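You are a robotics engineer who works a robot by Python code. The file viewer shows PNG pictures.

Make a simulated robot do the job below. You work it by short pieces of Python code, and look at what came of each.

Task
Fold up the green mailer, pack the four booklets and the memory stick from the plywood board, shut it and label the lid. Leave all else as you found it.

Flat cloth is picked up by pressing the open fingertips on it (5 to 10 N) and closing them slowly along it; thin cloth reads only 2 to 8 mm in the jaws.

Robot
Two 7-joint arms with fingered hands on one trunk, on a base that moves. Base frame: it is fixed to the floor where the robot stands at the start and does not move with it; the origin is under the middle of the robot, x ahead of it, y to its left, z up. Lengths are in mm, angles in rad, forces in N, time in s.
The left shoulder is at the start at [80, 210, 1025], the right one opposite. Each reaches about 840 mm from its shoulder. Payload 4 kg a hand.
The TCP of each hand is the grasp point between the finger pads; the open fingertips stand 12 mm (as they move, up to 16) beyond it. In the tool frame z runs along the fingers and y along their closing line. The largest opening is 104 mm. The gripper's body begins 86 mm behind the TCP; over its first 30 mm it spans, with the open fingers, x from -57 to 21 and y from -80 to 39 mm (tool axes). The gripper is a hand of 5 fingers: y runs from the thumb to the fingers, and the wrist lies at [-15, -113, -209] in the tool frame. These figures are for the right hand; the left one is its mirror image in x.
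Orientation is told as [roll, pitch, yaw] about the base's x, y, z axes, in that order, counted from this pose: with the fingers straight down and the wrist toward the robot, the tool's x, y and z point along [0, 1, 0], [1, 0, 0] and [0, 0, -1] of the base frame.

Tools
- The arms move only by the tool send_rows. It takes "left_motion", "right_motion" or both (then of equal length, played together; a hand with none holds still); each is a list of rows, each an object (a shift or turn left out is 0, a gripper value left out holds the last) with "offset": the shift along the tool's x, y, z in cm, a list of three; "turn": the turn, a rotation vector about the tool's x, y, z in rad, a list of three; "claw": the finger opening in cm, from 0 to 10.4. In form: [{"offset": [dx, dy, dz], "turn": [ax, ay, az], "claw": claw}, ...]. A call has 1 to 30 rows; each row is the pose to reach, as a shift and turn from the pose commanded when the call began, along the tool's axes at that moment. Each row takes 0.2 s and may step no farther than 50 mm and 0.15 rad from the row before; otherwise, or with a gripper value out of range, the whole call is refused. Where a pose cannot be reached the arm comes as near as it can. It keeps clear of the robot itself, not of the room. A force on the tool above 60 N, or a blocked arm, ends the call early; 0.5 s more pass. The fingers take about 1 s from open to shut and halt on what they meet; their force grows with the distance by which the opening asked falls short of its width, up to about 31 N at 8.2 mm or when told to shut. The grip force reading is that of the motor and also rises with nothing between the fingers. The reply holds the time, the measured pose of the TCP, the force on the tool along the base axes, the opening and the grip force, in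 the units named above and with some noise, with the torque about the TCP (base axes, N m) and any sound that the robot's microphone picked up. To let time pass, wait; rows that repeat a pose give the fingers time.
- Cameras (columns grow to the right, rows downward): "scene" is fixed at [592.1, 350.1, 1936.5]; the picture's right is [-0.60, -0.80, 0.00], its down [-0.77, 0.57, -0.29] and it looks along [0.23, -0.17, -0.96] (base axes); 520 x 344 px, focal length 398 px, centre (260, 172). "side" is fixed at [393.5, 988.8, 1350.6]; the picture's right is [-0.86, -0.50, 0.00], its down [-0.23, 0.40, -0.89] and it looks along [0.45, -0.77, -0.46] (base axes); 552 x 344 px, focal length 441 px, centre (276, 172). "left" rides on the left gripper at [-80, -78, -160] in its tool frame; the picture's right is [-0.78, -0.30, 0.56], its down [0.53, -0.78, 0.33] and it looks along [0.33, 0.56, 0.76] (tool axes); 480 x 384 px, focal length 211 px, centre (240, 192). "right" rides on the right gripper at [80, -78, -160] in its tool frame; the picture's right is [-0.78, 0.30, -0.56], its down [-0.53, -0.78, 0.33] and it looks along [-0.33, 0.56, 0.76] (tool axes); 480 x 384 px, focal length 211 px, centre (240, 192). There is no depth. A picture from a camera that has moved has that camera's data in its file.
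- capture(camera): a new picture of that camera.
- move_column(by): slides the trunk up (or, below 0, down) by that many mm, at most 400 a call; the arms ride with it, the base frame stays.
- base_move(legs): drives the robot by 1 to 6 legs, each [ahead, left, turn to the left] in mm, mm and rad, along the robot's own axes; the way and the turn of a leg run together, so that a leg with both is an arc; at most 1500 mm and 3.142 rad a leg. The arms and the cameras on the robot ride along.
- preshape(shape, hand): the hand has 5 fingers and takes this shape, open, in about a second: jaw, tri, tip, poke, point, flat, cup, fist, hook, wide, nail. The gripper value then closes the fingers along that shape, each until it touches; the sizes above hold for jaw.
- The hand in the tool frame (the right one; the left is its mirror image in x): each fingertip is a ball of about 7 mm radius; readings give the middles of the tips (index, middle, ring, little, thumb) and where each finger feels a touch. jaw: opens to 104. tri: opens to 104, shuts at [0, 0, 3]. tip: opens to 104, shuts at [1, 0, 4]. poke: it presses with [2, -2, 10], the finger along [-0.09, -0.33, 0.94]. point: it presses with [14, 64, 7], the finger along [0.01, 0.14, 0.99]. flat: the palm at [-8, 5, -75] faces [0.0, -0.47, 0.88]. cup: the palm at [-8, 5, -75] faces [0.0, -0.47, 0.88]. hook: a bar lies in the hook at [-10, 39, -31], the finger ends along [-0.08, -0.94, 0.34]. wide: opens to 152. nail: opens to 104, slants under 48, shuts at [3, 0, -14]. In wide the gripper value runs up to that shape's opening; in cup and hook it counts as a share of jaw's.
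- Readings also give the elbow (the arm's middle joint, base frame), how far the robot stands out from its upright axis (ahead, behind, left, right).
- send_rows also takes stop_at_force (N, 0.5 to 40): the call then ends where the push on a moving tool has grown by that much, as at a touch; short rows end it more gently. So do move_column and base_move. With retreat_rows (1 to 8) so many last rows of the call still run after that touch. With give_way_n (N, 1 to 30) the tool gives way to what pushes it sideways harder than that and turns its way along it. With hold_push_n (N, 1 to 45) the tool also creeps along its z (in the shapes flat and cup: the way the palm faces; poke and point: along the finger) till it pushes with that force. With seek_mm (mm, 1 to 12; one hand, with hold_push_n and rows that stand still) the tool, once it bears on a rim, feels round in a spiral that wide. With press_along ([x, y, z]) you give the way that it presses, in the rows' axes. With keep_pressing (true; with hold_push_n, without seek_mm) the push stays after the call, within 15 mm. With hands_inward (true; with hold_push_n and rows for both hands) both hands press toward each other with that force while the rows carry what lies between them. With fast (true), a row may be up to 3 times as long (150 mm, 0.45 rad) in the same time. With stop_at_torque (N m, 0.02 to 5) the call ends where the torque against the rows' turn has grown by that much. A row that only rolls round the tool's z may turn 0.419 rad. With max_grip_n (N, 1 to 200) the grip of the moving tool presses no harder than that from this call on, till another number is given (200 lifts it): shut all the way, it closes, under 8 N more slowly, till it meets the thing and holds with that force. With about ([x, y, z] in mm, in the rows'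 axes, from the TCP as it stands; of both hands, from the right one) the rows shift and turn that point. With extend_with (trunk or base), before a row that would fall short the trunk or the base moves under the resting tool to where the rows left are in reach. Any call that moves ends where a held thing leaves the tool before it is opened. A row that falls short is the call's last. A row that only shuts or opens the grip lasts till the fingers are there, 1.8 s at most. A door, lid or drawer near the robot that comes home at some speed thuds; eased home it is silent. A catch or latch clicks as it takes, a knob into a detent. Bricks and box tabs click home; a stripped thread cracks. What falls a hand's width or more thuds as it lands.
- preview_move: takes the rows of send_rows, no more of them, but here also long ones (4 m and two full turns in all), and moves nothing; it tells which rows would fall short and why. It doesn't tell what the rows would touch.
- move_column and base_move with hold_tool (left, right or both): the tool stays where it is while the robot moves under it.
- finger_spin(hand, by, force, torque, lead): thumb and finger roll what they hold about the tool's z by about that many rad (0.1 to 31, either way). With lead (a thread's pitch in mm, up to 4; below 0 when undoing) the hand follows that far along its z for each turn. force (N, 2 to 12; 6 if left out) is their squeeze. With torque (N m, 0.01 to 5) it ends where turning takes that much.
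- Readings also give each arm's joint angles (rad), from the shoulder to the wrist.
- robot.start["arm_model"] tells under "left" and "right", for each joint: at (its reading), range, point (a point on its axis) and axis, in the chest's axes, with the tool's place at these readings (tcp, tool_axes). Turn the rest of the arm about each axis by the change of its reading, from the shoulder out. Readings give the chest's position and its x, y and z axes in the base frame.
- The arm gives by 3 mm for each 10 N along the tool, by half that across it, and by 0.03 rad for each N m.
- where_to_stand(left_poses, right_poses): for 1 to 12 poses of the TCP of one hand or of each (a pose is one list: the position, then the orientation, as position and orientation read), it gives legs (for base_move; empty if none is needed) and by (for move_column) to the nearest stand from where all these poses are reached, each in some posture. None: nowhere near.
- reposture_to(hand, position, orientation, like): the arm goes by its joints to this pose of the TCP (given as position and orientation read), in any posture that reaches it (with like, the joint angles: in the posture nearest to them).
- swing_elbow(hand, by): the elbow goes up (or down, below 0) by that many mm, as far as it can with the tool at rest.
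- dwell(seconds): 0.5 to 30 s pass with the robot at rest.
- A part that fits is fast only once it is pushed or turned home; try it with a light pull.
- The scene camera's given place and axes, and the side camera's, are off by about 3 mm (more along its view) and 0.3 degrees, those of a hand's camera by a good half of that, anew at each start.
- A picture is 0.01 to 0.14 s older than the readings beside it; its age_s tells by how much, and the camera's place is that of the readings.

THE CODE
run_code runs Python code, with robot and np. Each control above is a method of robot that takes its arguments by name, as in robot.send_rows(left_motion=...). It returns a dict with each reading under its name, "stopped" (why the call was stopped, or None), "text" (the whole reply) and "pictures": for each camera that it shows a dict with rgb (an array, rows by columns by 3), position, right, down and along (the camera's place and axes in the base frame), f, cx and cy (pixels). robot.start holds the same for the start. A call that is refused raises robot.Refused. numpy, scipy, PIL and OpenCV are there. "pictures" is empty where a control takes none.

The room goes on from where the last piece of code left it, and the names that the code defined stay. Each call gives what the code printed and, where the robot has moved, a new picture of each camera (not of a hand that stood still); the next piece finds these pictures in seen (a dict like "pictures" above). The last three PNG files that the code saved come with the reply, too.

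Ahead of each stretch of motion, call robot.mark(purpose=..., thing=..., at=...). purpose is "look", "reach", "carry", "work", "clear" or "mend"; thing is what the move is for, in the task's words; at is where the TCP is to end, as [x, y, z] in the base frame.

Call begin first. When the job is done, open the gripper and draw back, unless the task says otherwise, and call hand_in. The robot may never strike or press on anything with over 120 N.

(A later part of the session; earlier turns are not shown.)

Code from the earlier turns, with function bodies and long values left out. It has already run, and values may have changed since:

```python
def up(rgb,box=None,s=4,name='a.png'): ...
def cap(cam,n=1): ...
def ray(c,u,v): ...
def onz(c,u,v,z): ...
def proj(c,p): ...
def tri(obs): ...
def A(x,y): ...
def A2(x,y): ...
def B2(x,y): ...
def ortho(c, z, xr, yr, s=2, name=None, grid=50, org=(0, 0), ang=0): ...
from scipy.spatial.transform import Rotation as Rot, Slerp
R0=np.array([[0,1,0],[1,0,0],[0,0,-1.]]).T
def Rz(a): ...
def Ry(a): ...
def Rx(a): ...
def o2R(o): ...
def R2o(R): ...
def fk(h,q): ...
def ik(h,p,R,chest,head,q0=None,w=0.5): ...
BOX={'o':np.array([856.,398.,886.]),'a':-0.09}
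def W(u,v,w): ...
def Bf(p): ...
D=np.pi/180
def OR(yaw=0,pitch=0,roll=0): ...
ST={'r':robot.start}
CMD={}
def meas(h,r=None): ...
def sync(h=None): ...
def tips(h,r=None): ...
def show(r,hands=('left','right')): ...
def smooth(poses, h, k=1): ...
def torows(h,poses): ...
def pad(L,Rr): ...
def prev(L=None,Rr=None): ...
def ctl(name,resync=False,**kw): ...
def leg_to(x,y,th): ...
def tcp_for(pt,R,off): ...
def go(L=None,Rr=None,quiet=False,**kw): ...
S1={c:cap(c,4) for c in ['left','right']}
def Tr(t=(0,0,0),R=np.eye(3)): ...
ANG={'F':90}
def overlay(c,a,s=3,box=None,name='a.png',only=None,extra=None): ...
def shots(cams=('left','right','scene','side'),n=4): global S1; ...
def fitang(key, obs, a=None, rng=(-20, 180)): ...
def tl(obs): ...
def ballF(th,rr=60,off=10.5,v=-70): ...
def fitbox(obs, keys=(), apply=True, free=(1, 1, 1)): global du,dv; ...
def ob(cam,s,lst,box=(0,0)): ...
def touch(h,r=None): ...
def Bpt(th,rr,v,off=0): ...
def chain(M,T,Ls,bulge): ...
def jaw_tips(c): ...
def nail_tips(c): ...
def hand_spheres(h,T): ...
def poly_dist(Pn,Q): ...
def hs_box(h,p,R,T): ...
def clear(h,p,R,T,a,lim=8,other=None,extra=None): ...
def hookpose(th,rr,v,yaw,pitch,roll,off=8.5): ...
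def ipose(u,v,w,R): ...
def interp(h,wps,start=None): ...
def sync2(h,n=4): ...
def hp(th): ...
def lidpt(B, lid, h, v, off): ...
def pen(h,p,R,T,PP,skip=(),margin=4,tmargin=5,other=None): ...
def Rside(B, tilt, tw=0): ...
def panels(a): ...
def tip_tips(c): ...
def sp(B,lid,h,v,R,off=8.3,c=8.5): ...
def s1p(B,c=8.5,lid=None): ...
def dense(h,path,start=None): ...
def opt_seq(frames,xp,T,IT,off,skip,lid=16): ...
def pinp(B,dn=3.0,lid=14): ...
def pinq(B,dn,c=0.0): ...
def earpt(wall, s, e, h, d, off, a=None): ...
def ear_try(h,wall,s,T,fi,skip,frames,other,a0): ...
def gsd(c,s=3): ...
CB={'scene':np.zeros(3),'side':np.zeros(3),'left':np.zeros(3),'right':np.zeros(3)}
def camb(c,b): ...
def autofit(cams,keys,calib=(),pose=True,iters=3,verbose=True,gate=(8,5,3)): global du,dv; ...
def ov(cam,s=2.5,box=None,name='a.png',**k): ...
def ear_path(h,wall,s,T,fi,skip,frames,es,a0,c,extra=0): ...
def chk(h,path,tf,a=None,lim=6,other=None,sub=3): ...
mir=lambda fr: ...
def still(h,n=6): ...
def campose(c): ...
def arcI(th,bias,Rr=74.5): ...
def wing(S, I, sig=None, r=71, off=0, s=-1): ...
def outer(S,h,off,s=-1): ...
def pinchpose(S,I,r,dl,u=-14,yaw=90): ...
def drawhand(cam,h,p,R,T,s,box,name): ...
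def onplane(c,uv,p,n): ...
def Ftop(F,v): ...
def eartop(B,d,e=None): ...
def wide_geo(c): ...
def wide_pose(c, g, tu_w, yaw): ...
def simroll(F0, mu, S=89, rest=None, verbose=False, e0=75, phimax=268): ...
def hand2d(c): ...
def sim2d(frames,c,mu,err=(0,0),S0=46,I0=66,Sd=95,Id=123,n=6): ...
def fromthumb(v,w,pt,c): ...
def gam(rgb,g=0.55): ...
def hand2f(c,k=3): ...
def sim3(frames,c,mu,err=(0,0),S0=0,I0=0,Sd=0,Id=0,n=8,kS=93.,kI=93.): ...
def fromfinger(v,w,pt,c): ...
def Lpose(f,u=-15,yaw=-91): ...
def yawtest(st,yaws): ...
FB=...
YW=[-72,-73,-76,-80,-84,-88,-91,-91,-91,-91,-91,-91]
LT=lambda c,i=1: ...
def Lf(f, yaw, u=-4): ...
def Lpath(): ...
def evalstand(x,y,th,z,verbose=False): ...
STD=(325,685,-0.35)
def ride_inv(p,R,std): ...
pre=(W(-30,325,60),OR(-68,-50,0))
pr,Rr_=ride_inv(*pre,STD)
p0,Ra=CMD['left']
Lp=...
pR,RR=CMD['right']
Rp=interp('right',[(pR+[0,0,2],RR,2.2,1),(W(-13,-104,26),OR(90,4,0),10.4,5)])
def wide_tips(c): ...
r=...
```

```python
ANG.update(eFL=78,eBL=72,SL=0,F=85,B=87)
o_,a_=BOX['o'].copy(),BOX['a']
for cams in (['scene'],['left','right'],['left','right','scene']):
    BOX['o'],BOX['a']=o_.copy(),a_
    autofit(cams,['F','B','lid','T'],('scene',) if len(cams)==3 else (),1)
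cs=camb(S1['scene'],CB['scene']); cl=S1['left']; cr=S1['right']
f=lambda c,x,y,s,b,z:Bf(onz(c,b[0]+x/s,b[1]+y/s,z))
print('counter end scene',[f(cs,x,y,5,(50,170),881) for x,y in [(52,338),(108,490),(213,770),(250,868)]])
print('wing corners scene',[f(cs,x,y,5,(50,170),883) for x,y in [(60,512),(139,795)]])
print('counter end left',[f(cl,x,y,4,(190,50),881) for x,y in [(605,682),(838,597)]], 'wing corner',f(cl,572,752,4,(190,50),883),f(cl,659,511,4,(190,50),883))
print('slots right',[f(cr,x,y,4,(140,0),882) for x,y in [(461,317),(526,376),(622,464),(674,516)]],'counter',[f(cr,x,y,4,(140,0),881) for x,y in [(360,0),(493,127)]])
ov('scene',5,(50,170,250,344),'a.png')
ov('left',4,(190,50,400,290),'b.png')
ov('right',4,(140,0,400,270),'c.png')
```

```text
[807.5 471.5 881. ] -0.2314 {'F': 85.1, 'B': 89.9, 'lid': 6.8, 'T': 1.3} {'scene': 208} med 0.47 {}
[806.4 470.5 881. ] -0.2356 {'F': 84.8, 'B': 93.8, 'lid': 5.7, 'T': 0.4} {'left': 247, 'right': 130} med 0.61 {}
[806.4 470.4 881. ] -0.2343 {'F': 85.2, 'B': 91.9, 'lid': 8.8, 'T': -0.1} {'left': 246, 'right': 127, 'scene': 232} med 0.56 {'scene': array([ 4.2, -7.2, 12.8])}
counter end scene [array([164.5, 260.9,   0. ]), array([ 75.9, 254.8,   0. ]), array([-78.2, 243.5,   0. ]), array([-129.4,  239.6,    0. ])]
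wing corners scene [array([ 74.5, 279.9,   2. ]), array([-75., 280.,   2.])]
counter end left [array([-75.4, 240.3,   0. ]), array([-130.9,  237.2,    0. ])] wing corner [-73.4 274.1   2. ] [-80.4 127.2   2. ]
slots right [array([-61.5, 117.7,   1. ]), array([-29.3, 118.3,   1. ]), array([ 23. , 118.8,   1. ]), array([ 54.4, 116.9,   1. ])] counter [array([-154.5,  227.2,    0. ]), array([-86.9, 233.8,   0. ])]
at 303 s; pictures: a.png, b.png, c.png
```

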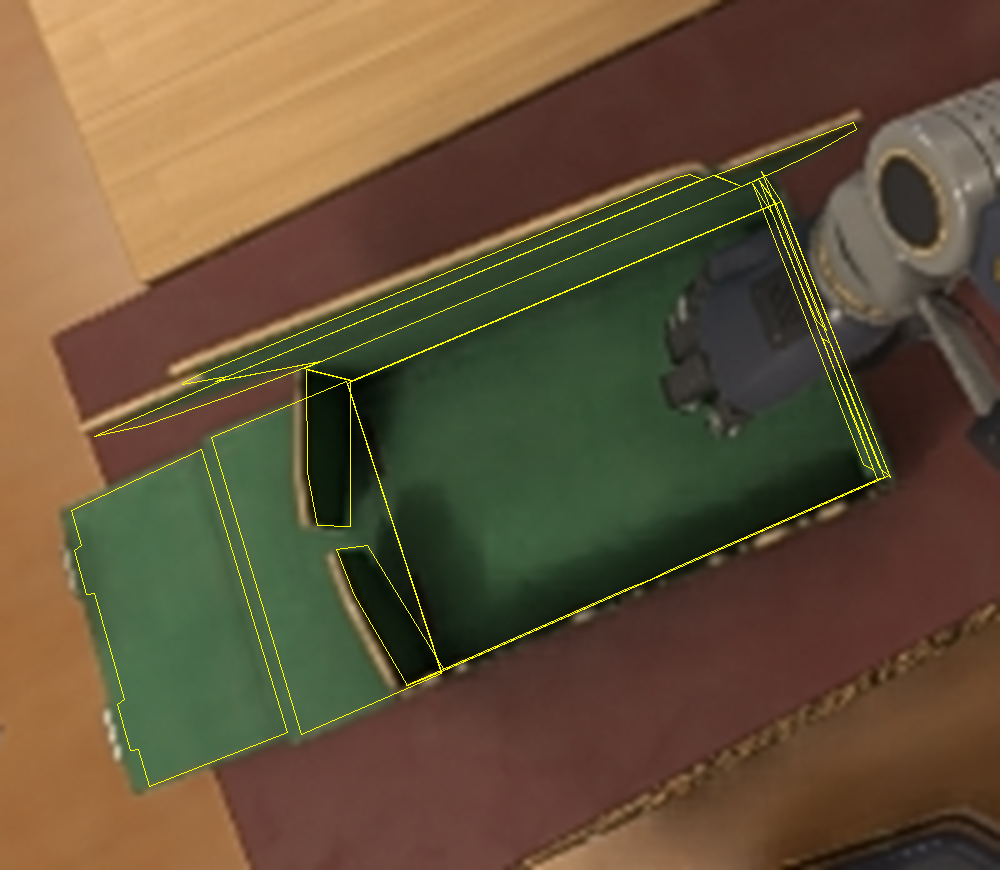

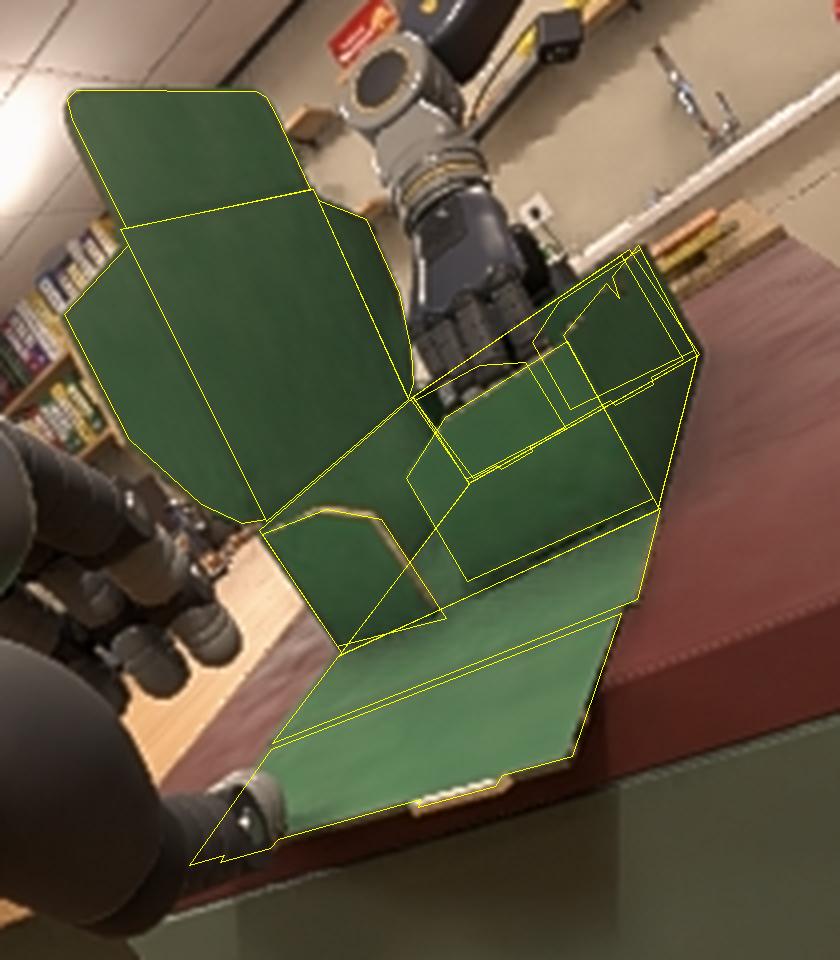

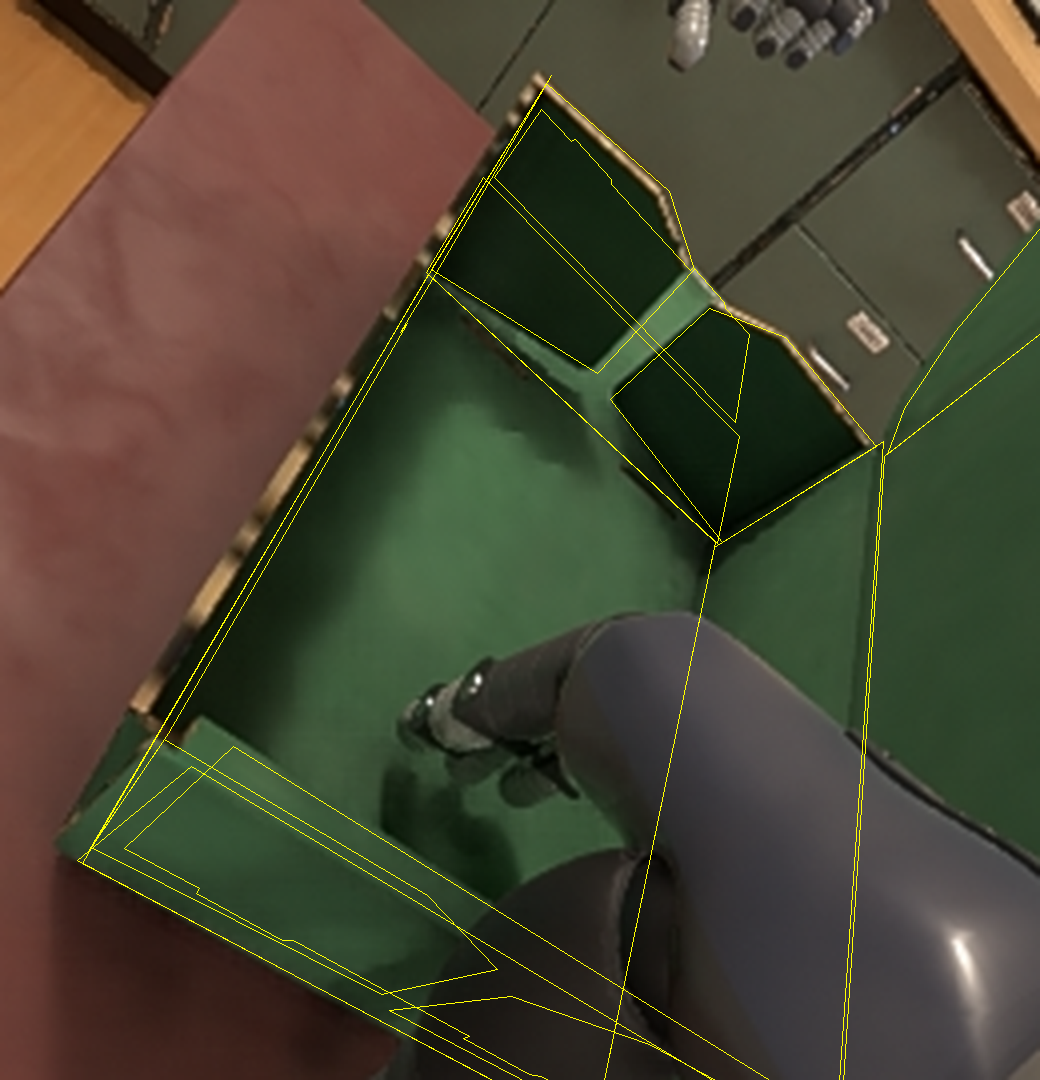

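```python
CB['scene']=np.array([6.2,-5.3,3.]); BOX['o']=np.array([805.8,470.8,881.]); BOX['a']=-0.233
du=Rz(BOX['a'])@np.array([1,0,0.]); dv=Rz(BOX['a'])@np.array([0,1,0.])
ANG.update(B=89,lid=8,T=0)
pR,RR=CMD['right']
robot.mark(purpose='work',thing='hold the green mailer down',at=(pR-[0,0,9]).round().tolist())
r=go(None,interp('right',[(pR-[0,0,7],RR,10.4,1),(None,None,None,4)]),hold_push_n=14,keep_pressing=True)
print(r['right_touch'],[Bf(t) for t in tips('right')])
AP=[((-303,45,-51),-69),((-300,15,-52),-70),((-296,-14,-53),-71),((-283,-37,-54),-72),((-268,-41,-54),-72),((-264,-32,-54),-72)]
Lp=[(*Lf(f,y),2.6) for f,y in AP]+[(*Lf(f,y),2.6) for f,y in list(zip(FB,YW))[1:9]]
print([Bf(t) for t in tips('left')])
print(chk('left',Lp[:5],jaw_tips,ANG,10))
Lp=dense('left',Lp); print(len(Lp)); r=prev(Lp)
```

```text
t 304.7 stopped: None
  right box [ -14.9 -110.7   16.2] ypr [89.2  2.7 -0.5] F [-1.5 -2.6 15. ] w 102.8 g 0.0 lag [-2.   1.2 -4.5]
  > left_mean force: [0.0, -0.05, 0.23]
  > right_mean force: [-1.72, -2.12, 13.86]
  > right_still pressing with: 14
  > right_touch: [-, [-8.4, 61.3, 11.1], -, -, -]
  > right joints allow a turn about the tool's z of: [0.698, -4.712]
[None, [-8.4, 61.3, 11.1], None, None, None] [array([-20.2, -53.8,   9.7]), array([ -3.7, -53.4,   9.2]), array([ 13.2, -52.7,  12.7]), array([ 28.5, -54.1,  32.3]), array([ -16. , -169.7,   16.8])]
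[array([-29.7, 302. ,  70.4]), array([-13.2, 308.4,  72.5]), array([  1.2, 316. ,  75.1]), array([ 12.8, 329.1,  84.7]), array([-32.6, 329.3,  41.5])]
{'th2/table': (-83, 4), 'th3/table': (-82, 4), 'th1/table': (-74, 4), 'wrist/table': (-71, 4), 'cam/table': (-49, 4), 'mid3/table': (-48, 4), 'idx3/table': (-48, 4), 'ring3/table': (-45, 4), 'palm/table': (-41, 4), 'lit3/table': (-36, 4), 'mid2/table': (-32, 4), 'idx2/table': (-32, 4), 'ring2/table': (-28, 4), 'lit2/table': (-19, 4), 'mid1/table': (-12, 4), 'idx1/table': (-12, 4), 'ring1/table': (-11, 4), 'lit1/table': (-3, 4), 'idx2/IL': (-1, 4), 'idx1/IL': (-1, 4), 'mid2/IL': (5, 4), 'mid1/IL': (5, 4), 'idx3/IL': (8, 3), 'ring2/IL': (8, 4), 'ring1/IL': (9, 4)}
14
every row is in reach
left fingertips at the last pose, as now bent (base frame): [[829.0, 656.0, 956.0], [845.0, 652.0, 957.0], [862.0, 650.0, 959.0], [879.0, 656.0, 967.0], [840.0, 675.0, 922.0]]
at 305 s; pictures: scene, right, side
```

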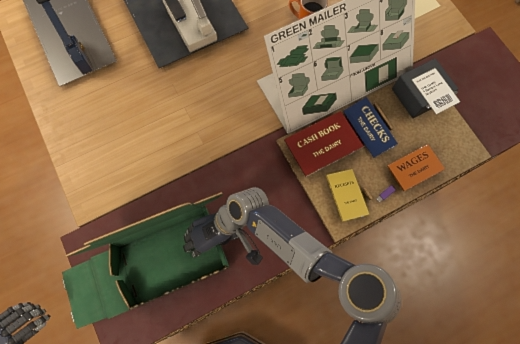

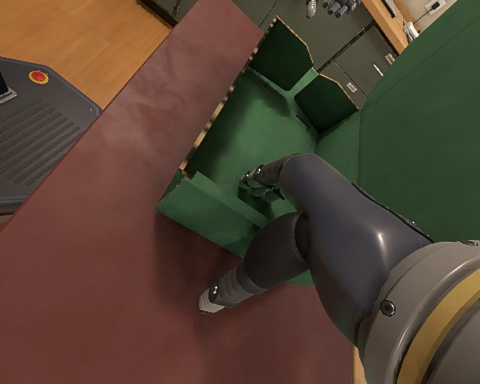

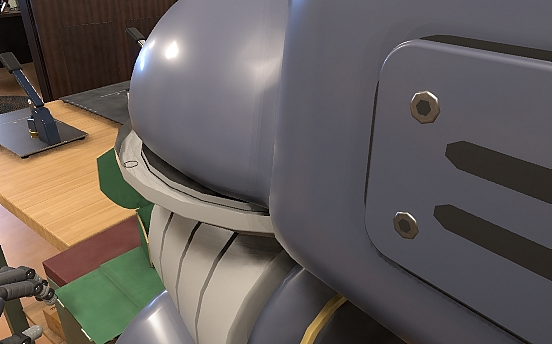

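```python
AP=[((-303,45,-51),-69),((-301,15,-52),-70),((-298,-14,-53),-71),((-285,-37,-54),-72),((-270,-42,-54),-72),((-266,-33,-54),-72),((-265.5,-15,-55),-73)]
Lp=[(*Lf(f,y),2.6) for f,y in AP]+[(*Lf(f,y),2.6) for f,y in list(zip(FB,YW))[2:9]]
Lp=dense('left',Lp)
robot.mark(purpose='work',thing='left side wall of the green mailer',at=Lp[-1][0].round().tolist())
r=go(Lp); print(r['left_touch'],[Bf(t) for t in tips('left')])
shots(('left','right','scene'),n=3)
ANG.update(SL=38,IL=65)
ov('scene',5,(50,170,250,344),'a.png')
ov('left',3,(150,30,450,330),'b.png')
ov('right',4,(140,0,400,270),'c.png')
```

```text
t 308.0 stopped: None
  left box [-16.7 201.5  61.6] ypr [-90.8 -60.3  -0.1] F [-0.2  2.9 -0.1] w 27.0 g 0.1 lag [ 1.9 -1.8 -0.9]
  > left_touch: [[-9.1, 17.0, 12.2], [7.1, 18.2, 11.5], -, -, -]
  > right_still pressing with: 14
  > right_touch: [-, [-7.9, 62.5, 10.7], -, -, -]
  > left joints allow a turn about the tool's z of: [1.222, -4.538]
[[-9.1, 17.0, 12.2], [7.1, 18.2, 11.5], None, None, None] [array([-22.7, 190.3,  75.8]), array([ -5.6, 188.3,  77.6]), array([ 10.7, 190.3,  79.8]), array([ 26.4, 199.6,  87.8]), array([-15.8, 209.1,  42.4])]
at 308 s; pictures: scene, left, side, a.png, b.png, c.png
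```

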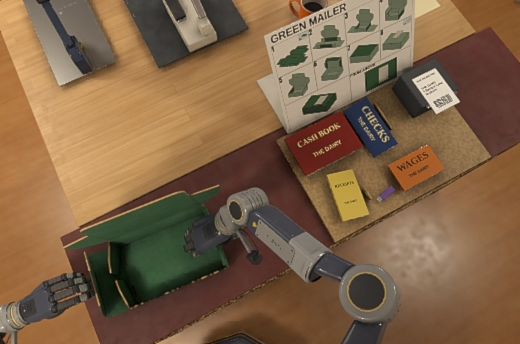

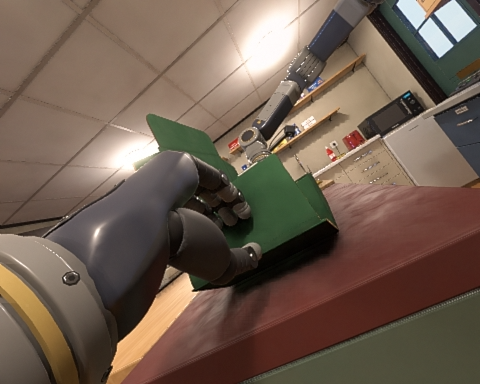

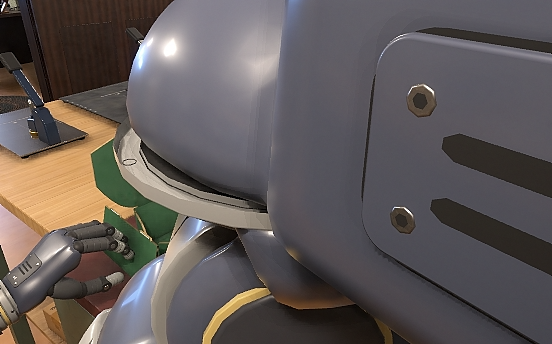

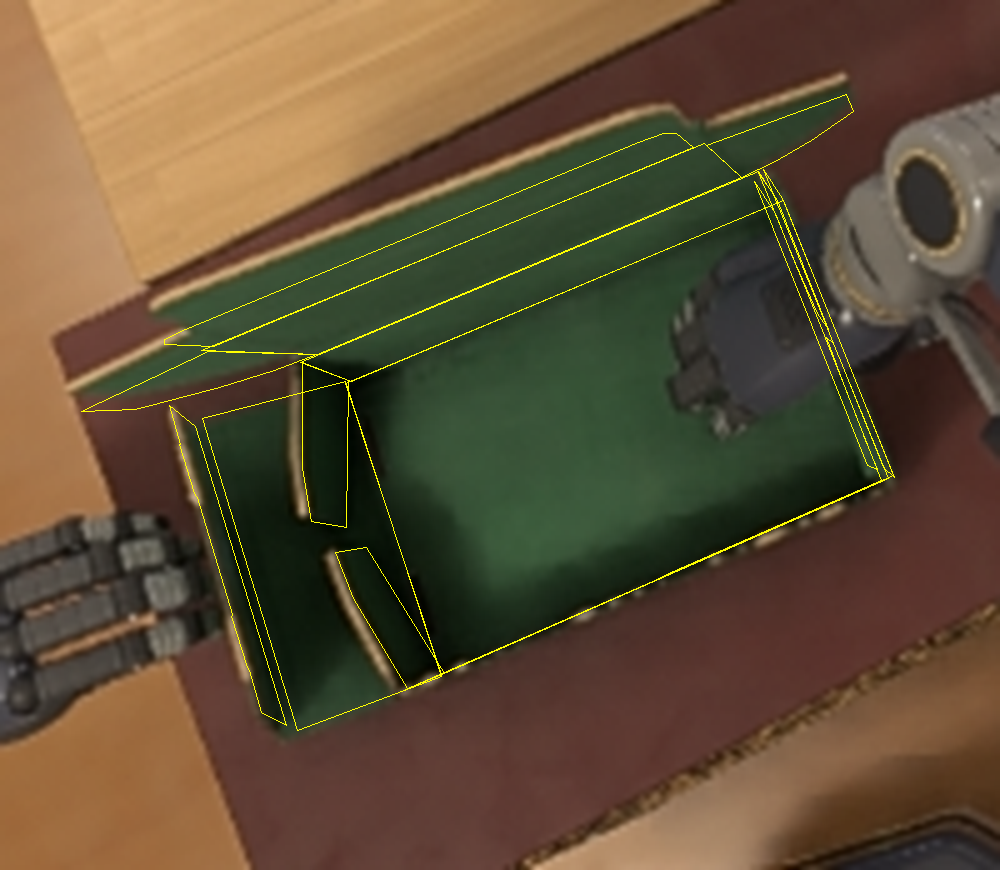

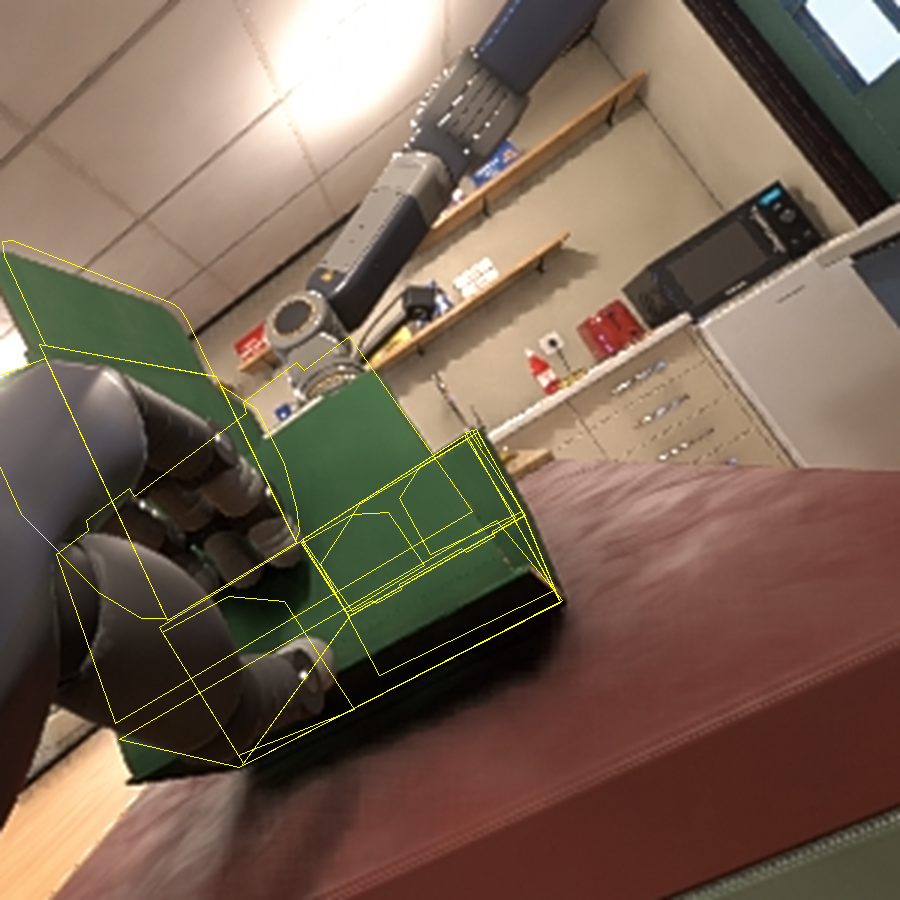

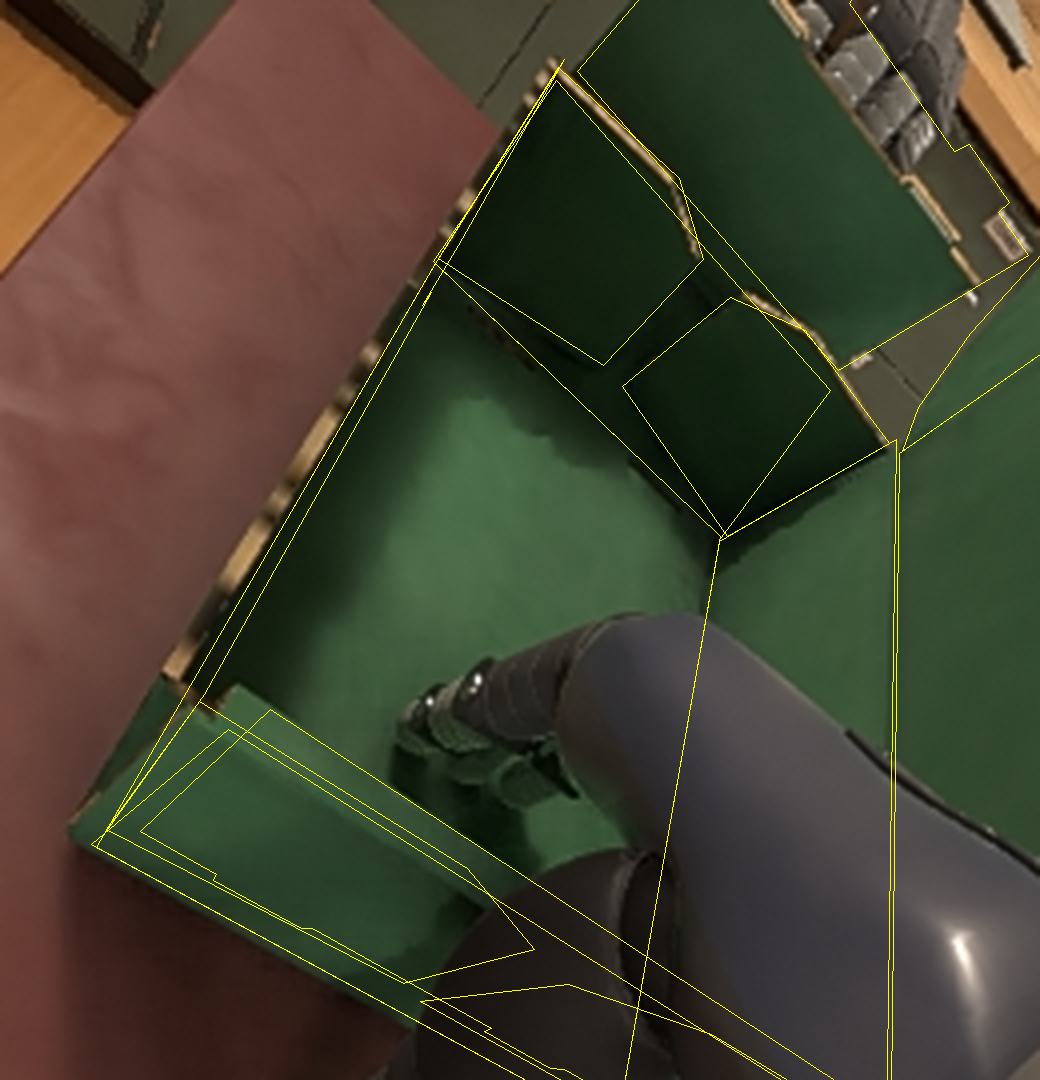

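```python
ANG.update(SL=25,IL=82,B=86)
autofit(['left','right','scene'],['SL','IL','F','B','lid'],(),1)
ov('left',3,(150,30,450,330),'b.png')
T=[Bf(t) for t in tips('left')]
e=wing(ANG['SL'],ANG['IL'],None,0,0,1); a=(ANG['SL']+ANG['IL'])*D
for t in T: d=t[1:]-e; print(t,'r',(d@[np.cos(a),np.sin(a)]).round(1),'off',(d@[np.sin(a),-np.cos(a)]).round(1))
print(outer(ANG['SL'],74,0,1))
```

```text
[805.3 469.9 881. ] -0.2356 {'SL': 24.8, 'IL': 83.4, 'F': 86.3, 'B': 86.1, 'lid': 9.4} {'left': 167, 'right': 141, 'scene': 227} med 0.66 {}
[-22.9 191.3  75.8] r 36.2 off 10.2
[ -5.8 189.3  77.6] r 38.6 off 9.0
[ 10.5 191.3  79.8] r 40.1 off 11.6
[ 26.2 200.8  87.8] r 44.7 off 23.0
[-16.  210.1  42.4] r -1.3 off 17.7
[190.2  32.2]
at 308 s; pictures: b.png
```

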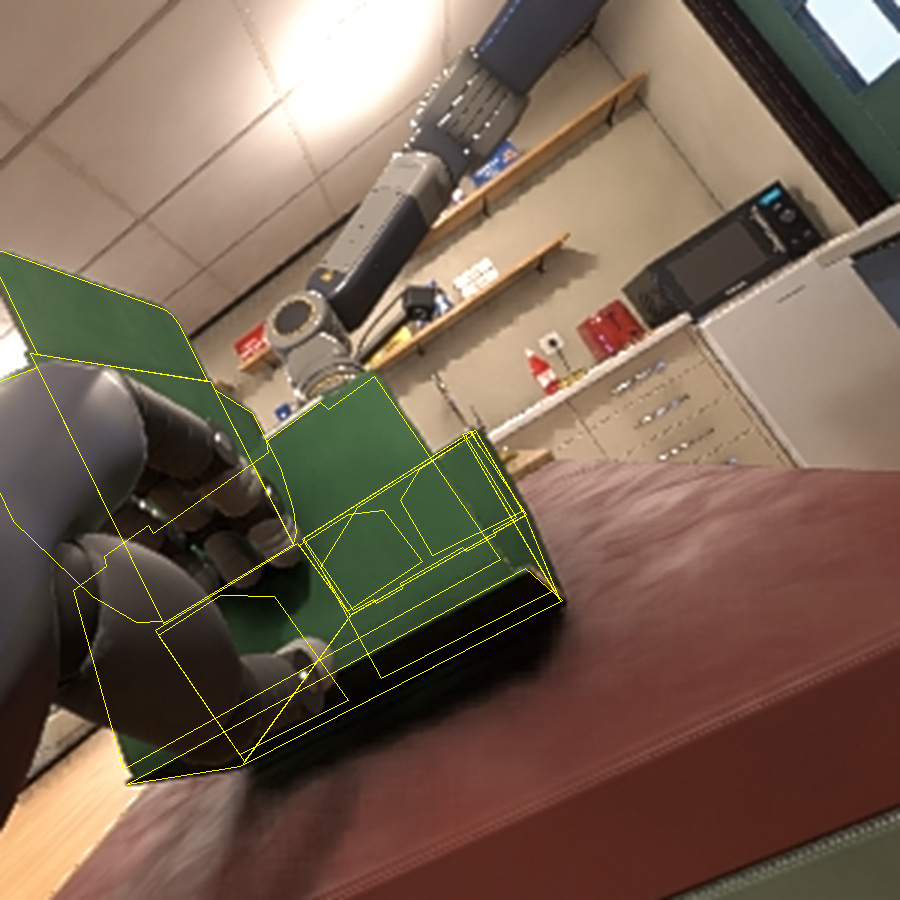

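```python
def Lf2(v,w,pt,c,u=-5,yaw=-91):
    R=OR(yaw,pt,0); return tcp_for(W(u,v,w),R,LT(c)),R,c
def L2pt(f,t):
    f=np.array(f,float); t=np.array(t,float); d=f-t; sep=np.linalg.norm(d); c=(sep-15)/102.7*10.4
    return Lf2(f[0],f[1],-np.degrees(np.arctan2(d[1],-d[0]))+1,c)
def thumb_of(P): return Bf(P[0]+P[1]@LT(P[2],4))
print(Bf(CMD['left'][0]+CMD['left'][1]@LT(2.6)))
Lp=[Lf2(185,78,-61,3.9),Lf2(179,81,-62,5.1),Lf2(171,84.5,-63,5.9),Lf2(160,88,-63,6.1),Lf2(149,91,-63,5.9)]
for P in Lp: print(thumb_of(P))
print(chk('left',Lp,jaw_tips,ANG,3))
robot.mark(purpose='work',thing='left side wall of the green mailer',at=Lp[-1][0].round().tolist())
r=go(Lp); print(r['left_touch'],[Bf(t) for t in tips('left')])
shots(('left','right','scene'),n=3)
ANG.update(SL=45,IL=92)
autofit(['left','right','scene'],['SL','IL','F','B','lid'],(),1,gate=(14,8,4))
ov('scene',5,(50,170,250,344),'a.png')
ov('left',3,(150,30,450,330),'b.png')
ov('right',4,(140,0,400,270),'c.png')
```

```text
[ -4.2 187.   76. ]
[-15.5 212.3  31.9]
[-15.4 211.2  24. ]
[-15.4 205.8  19.9]
[-15.4 195.8  21.7]
[-15.4 183.8  26.4]
{'mid3/IL': (-8, 1), 'idx3/IL': (-8, 2), 'ring3/IL': (-8, 3), 'mid2/IL': (-8, 3), 'idx2/IL': (-8, 3), 'lit3/IL': (-8, 4), 'ring2/IL': (-7, 3), 'th3/SL': (-7, 4), 'lit2/IL': (-1, 4), 'wrist/table': (0, 2), 'th3/IL': (3, 4)}
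t 309.5 stopped: None
  left box [-14.4 171.   58.7] ypr [-90.8 -62.7  -0.3] F [-0.6  4.3 -0.3] w 61.1 g 18.2 lag [-1.2 -1.7  1.6]
  > left_touch: [[-8.9, 37.7, 12.2], -, -, -, [-0.2, -33.0, 2.6]]
  > right_still pressing with: 14
  > right_touch: [-, [-8.3, 61.8, 10.9], -, -, -]
  > left joints allow a turn about the tool's z of: [1.222, -4.538]
[[-8.9, 37.7, 12.2], None, None, None, [-0.2, -33.0, 2.6]] [array([-20.1, 151.1,  89.1]), array([ -3.8, 148.1,  93.9]), array([ 12.4, 153.6,  90.3]), array([ 27.4, 163.5,  97.8]), array([-14.1, 185.7,  25.1])]
[806.8 470.6 881. ] -0.2429 {'SL': 45.1, 'IL': 102.2, 'F': 85.3, 'B': 83.5, 'lid': 13.0} {'left': 174, 'right': 156, 'scene': 261} med 0.64 {}
at 310 s; pictures: scene, left, side, a.png, b.png, c.png
```

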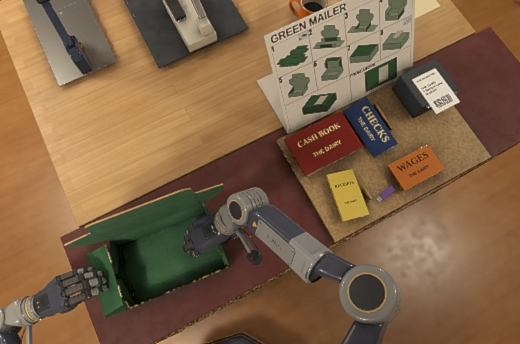

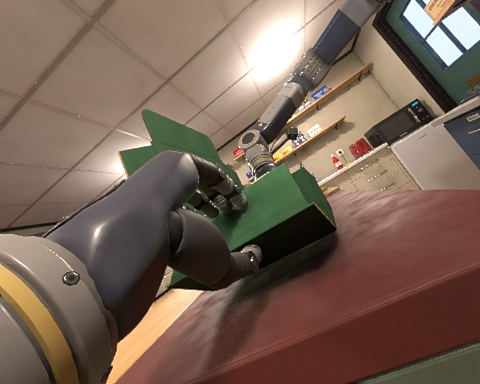

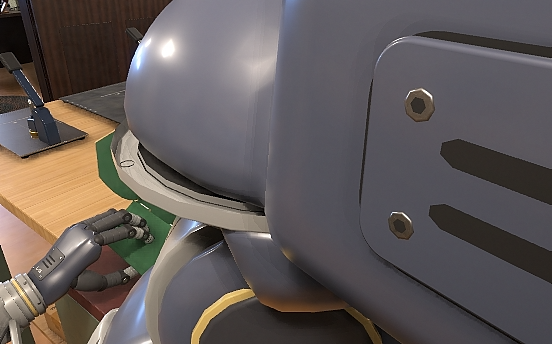

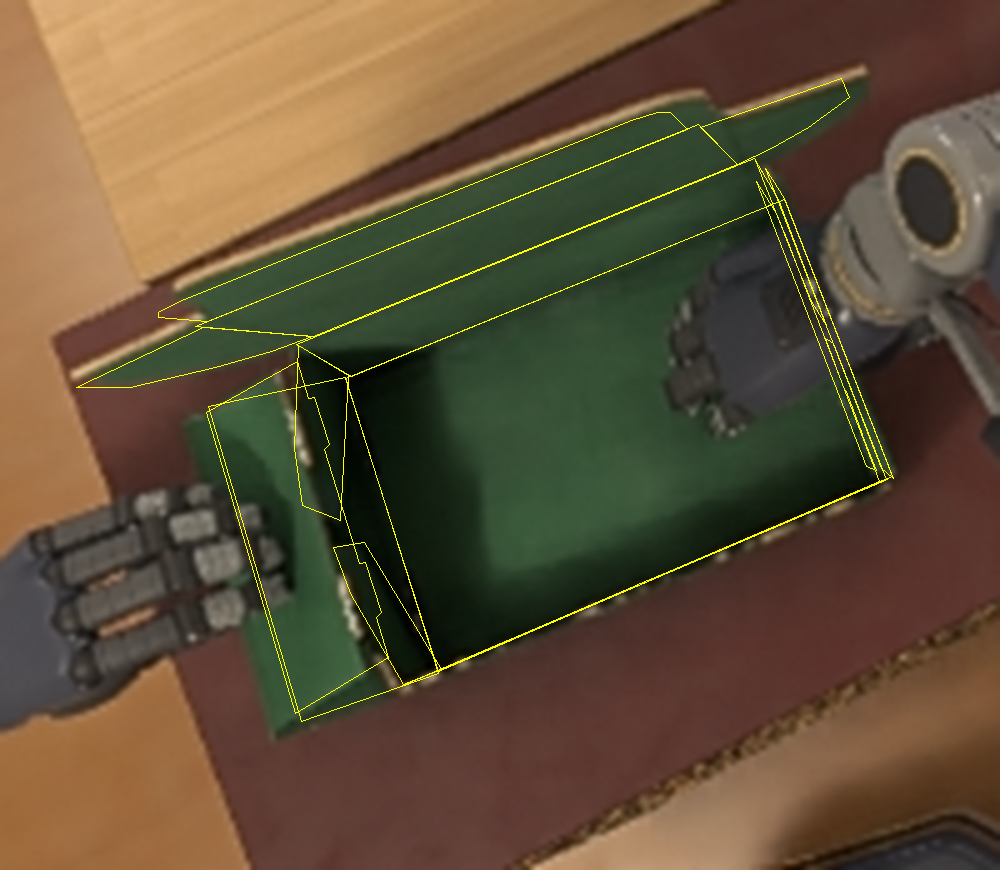

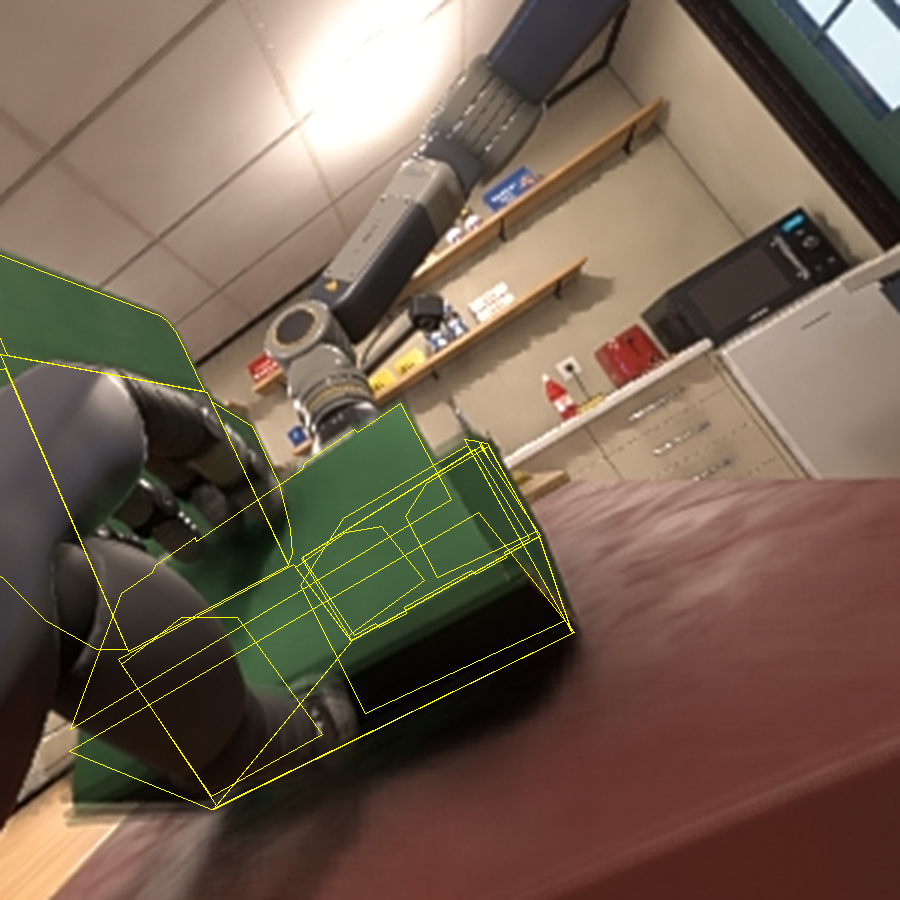

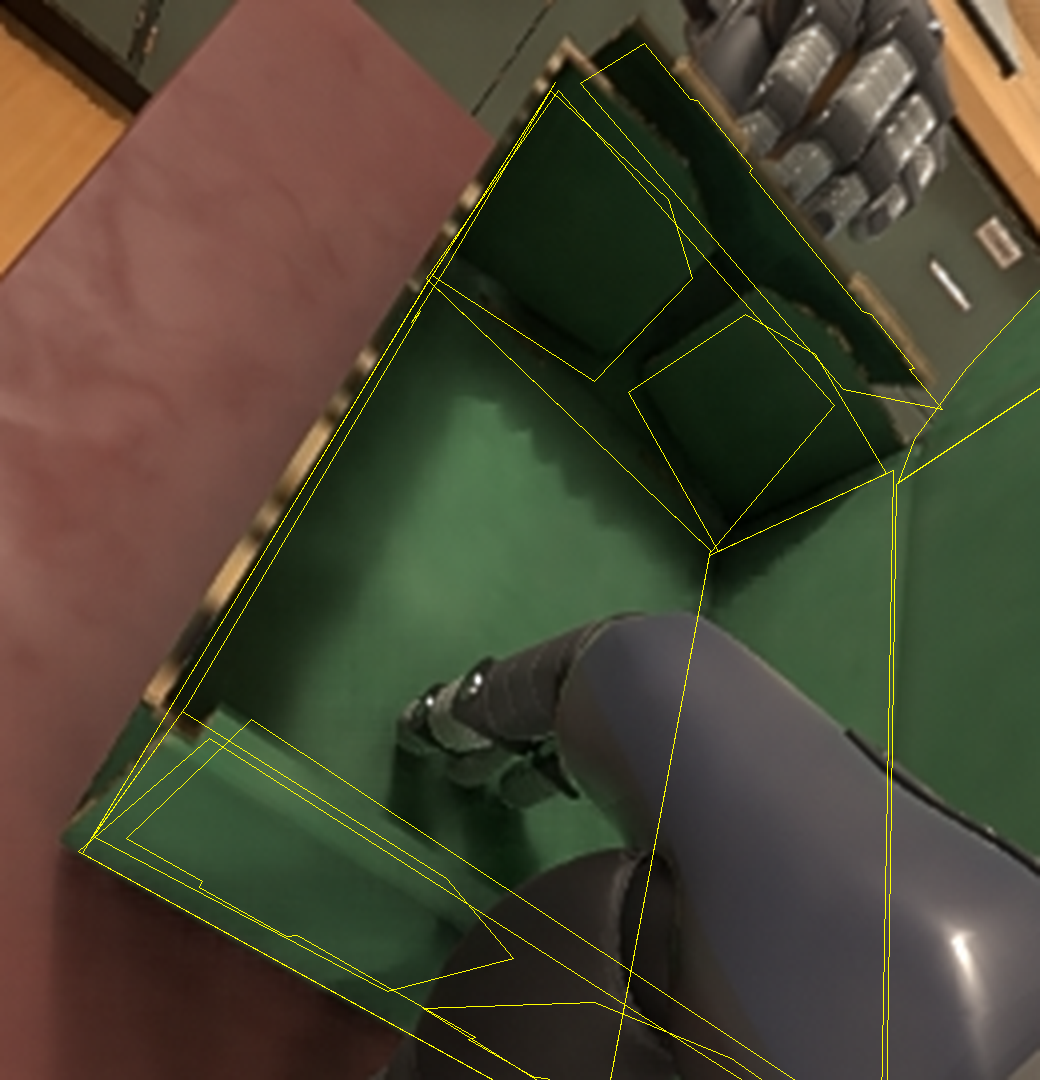

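```python
r=ctl('dwell',seconds=0.5); print(r['left_touch'],[Bf(t) for t in tips('left')],[Bf(t) for t in tips('right')])
shots(('left','right','scene','side'),n=3)
up(gam(S1['left']['rgb'],0.7),(150,120,400,320),4,'a.png')
up(gam(S1['right']['rgb'],0.6),(140,0,400,270),4,'b.png')
up(gam(S1['side']['rgb'],0.7),(0,120,200,320),4,'c.png')
```

```text
t 310.4 stopped: None
  left box [-16.7 171.5  60.6] ypr [-90.3 -62.7  -0.2] F [-0.3  5.8 -0.7] w 48.9 g 1.6 lag [-1.5 -3.4 -0.3]
  right box [ -17.2 -111.4   17.4] ypr [89.6  2.8 -0.3] F [-2.3 -5.4 12.9] w 103.0 g 0.0 lag [ 0.4  1.6 -5.7]
  > left_mean force: [1.7, 6.59, -0.06]
  > left_touch: [[-9.4, 30.6, 10.6], -, -, -, [-0.3, -25.2, 3.7]]
  > right_mean force: [-3.02, -4.39, 15.13]
  > right_still pressing with: 14
  > right_touch: [-, [-7.5, 61.5, 12.1], -, -, -]
[[-9.4, 30.6, 10.6], None, None, None, [-0.3, -25.2, 3.7]] [array([-23.1, 155.6,  85.1]), array([ -5.8, 152.3,  89.9]), array([  9.7, 158.4,  87.3]), array([ 25.9, 168.9,  94.4]), array([-16.7, 183.2,  31.3])] [array([-22.9, -54.5,  10.8]), array([ -5.7, -53. ,  10.2]), array([ 10.5, -53.1,  13.7]), array([ 25.9, -54.4,  33.2]), array([ -17.8, -170.3,   18.1])]
at 311 s; pictures: scene, left, side, a.png, b.png, c.png
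```

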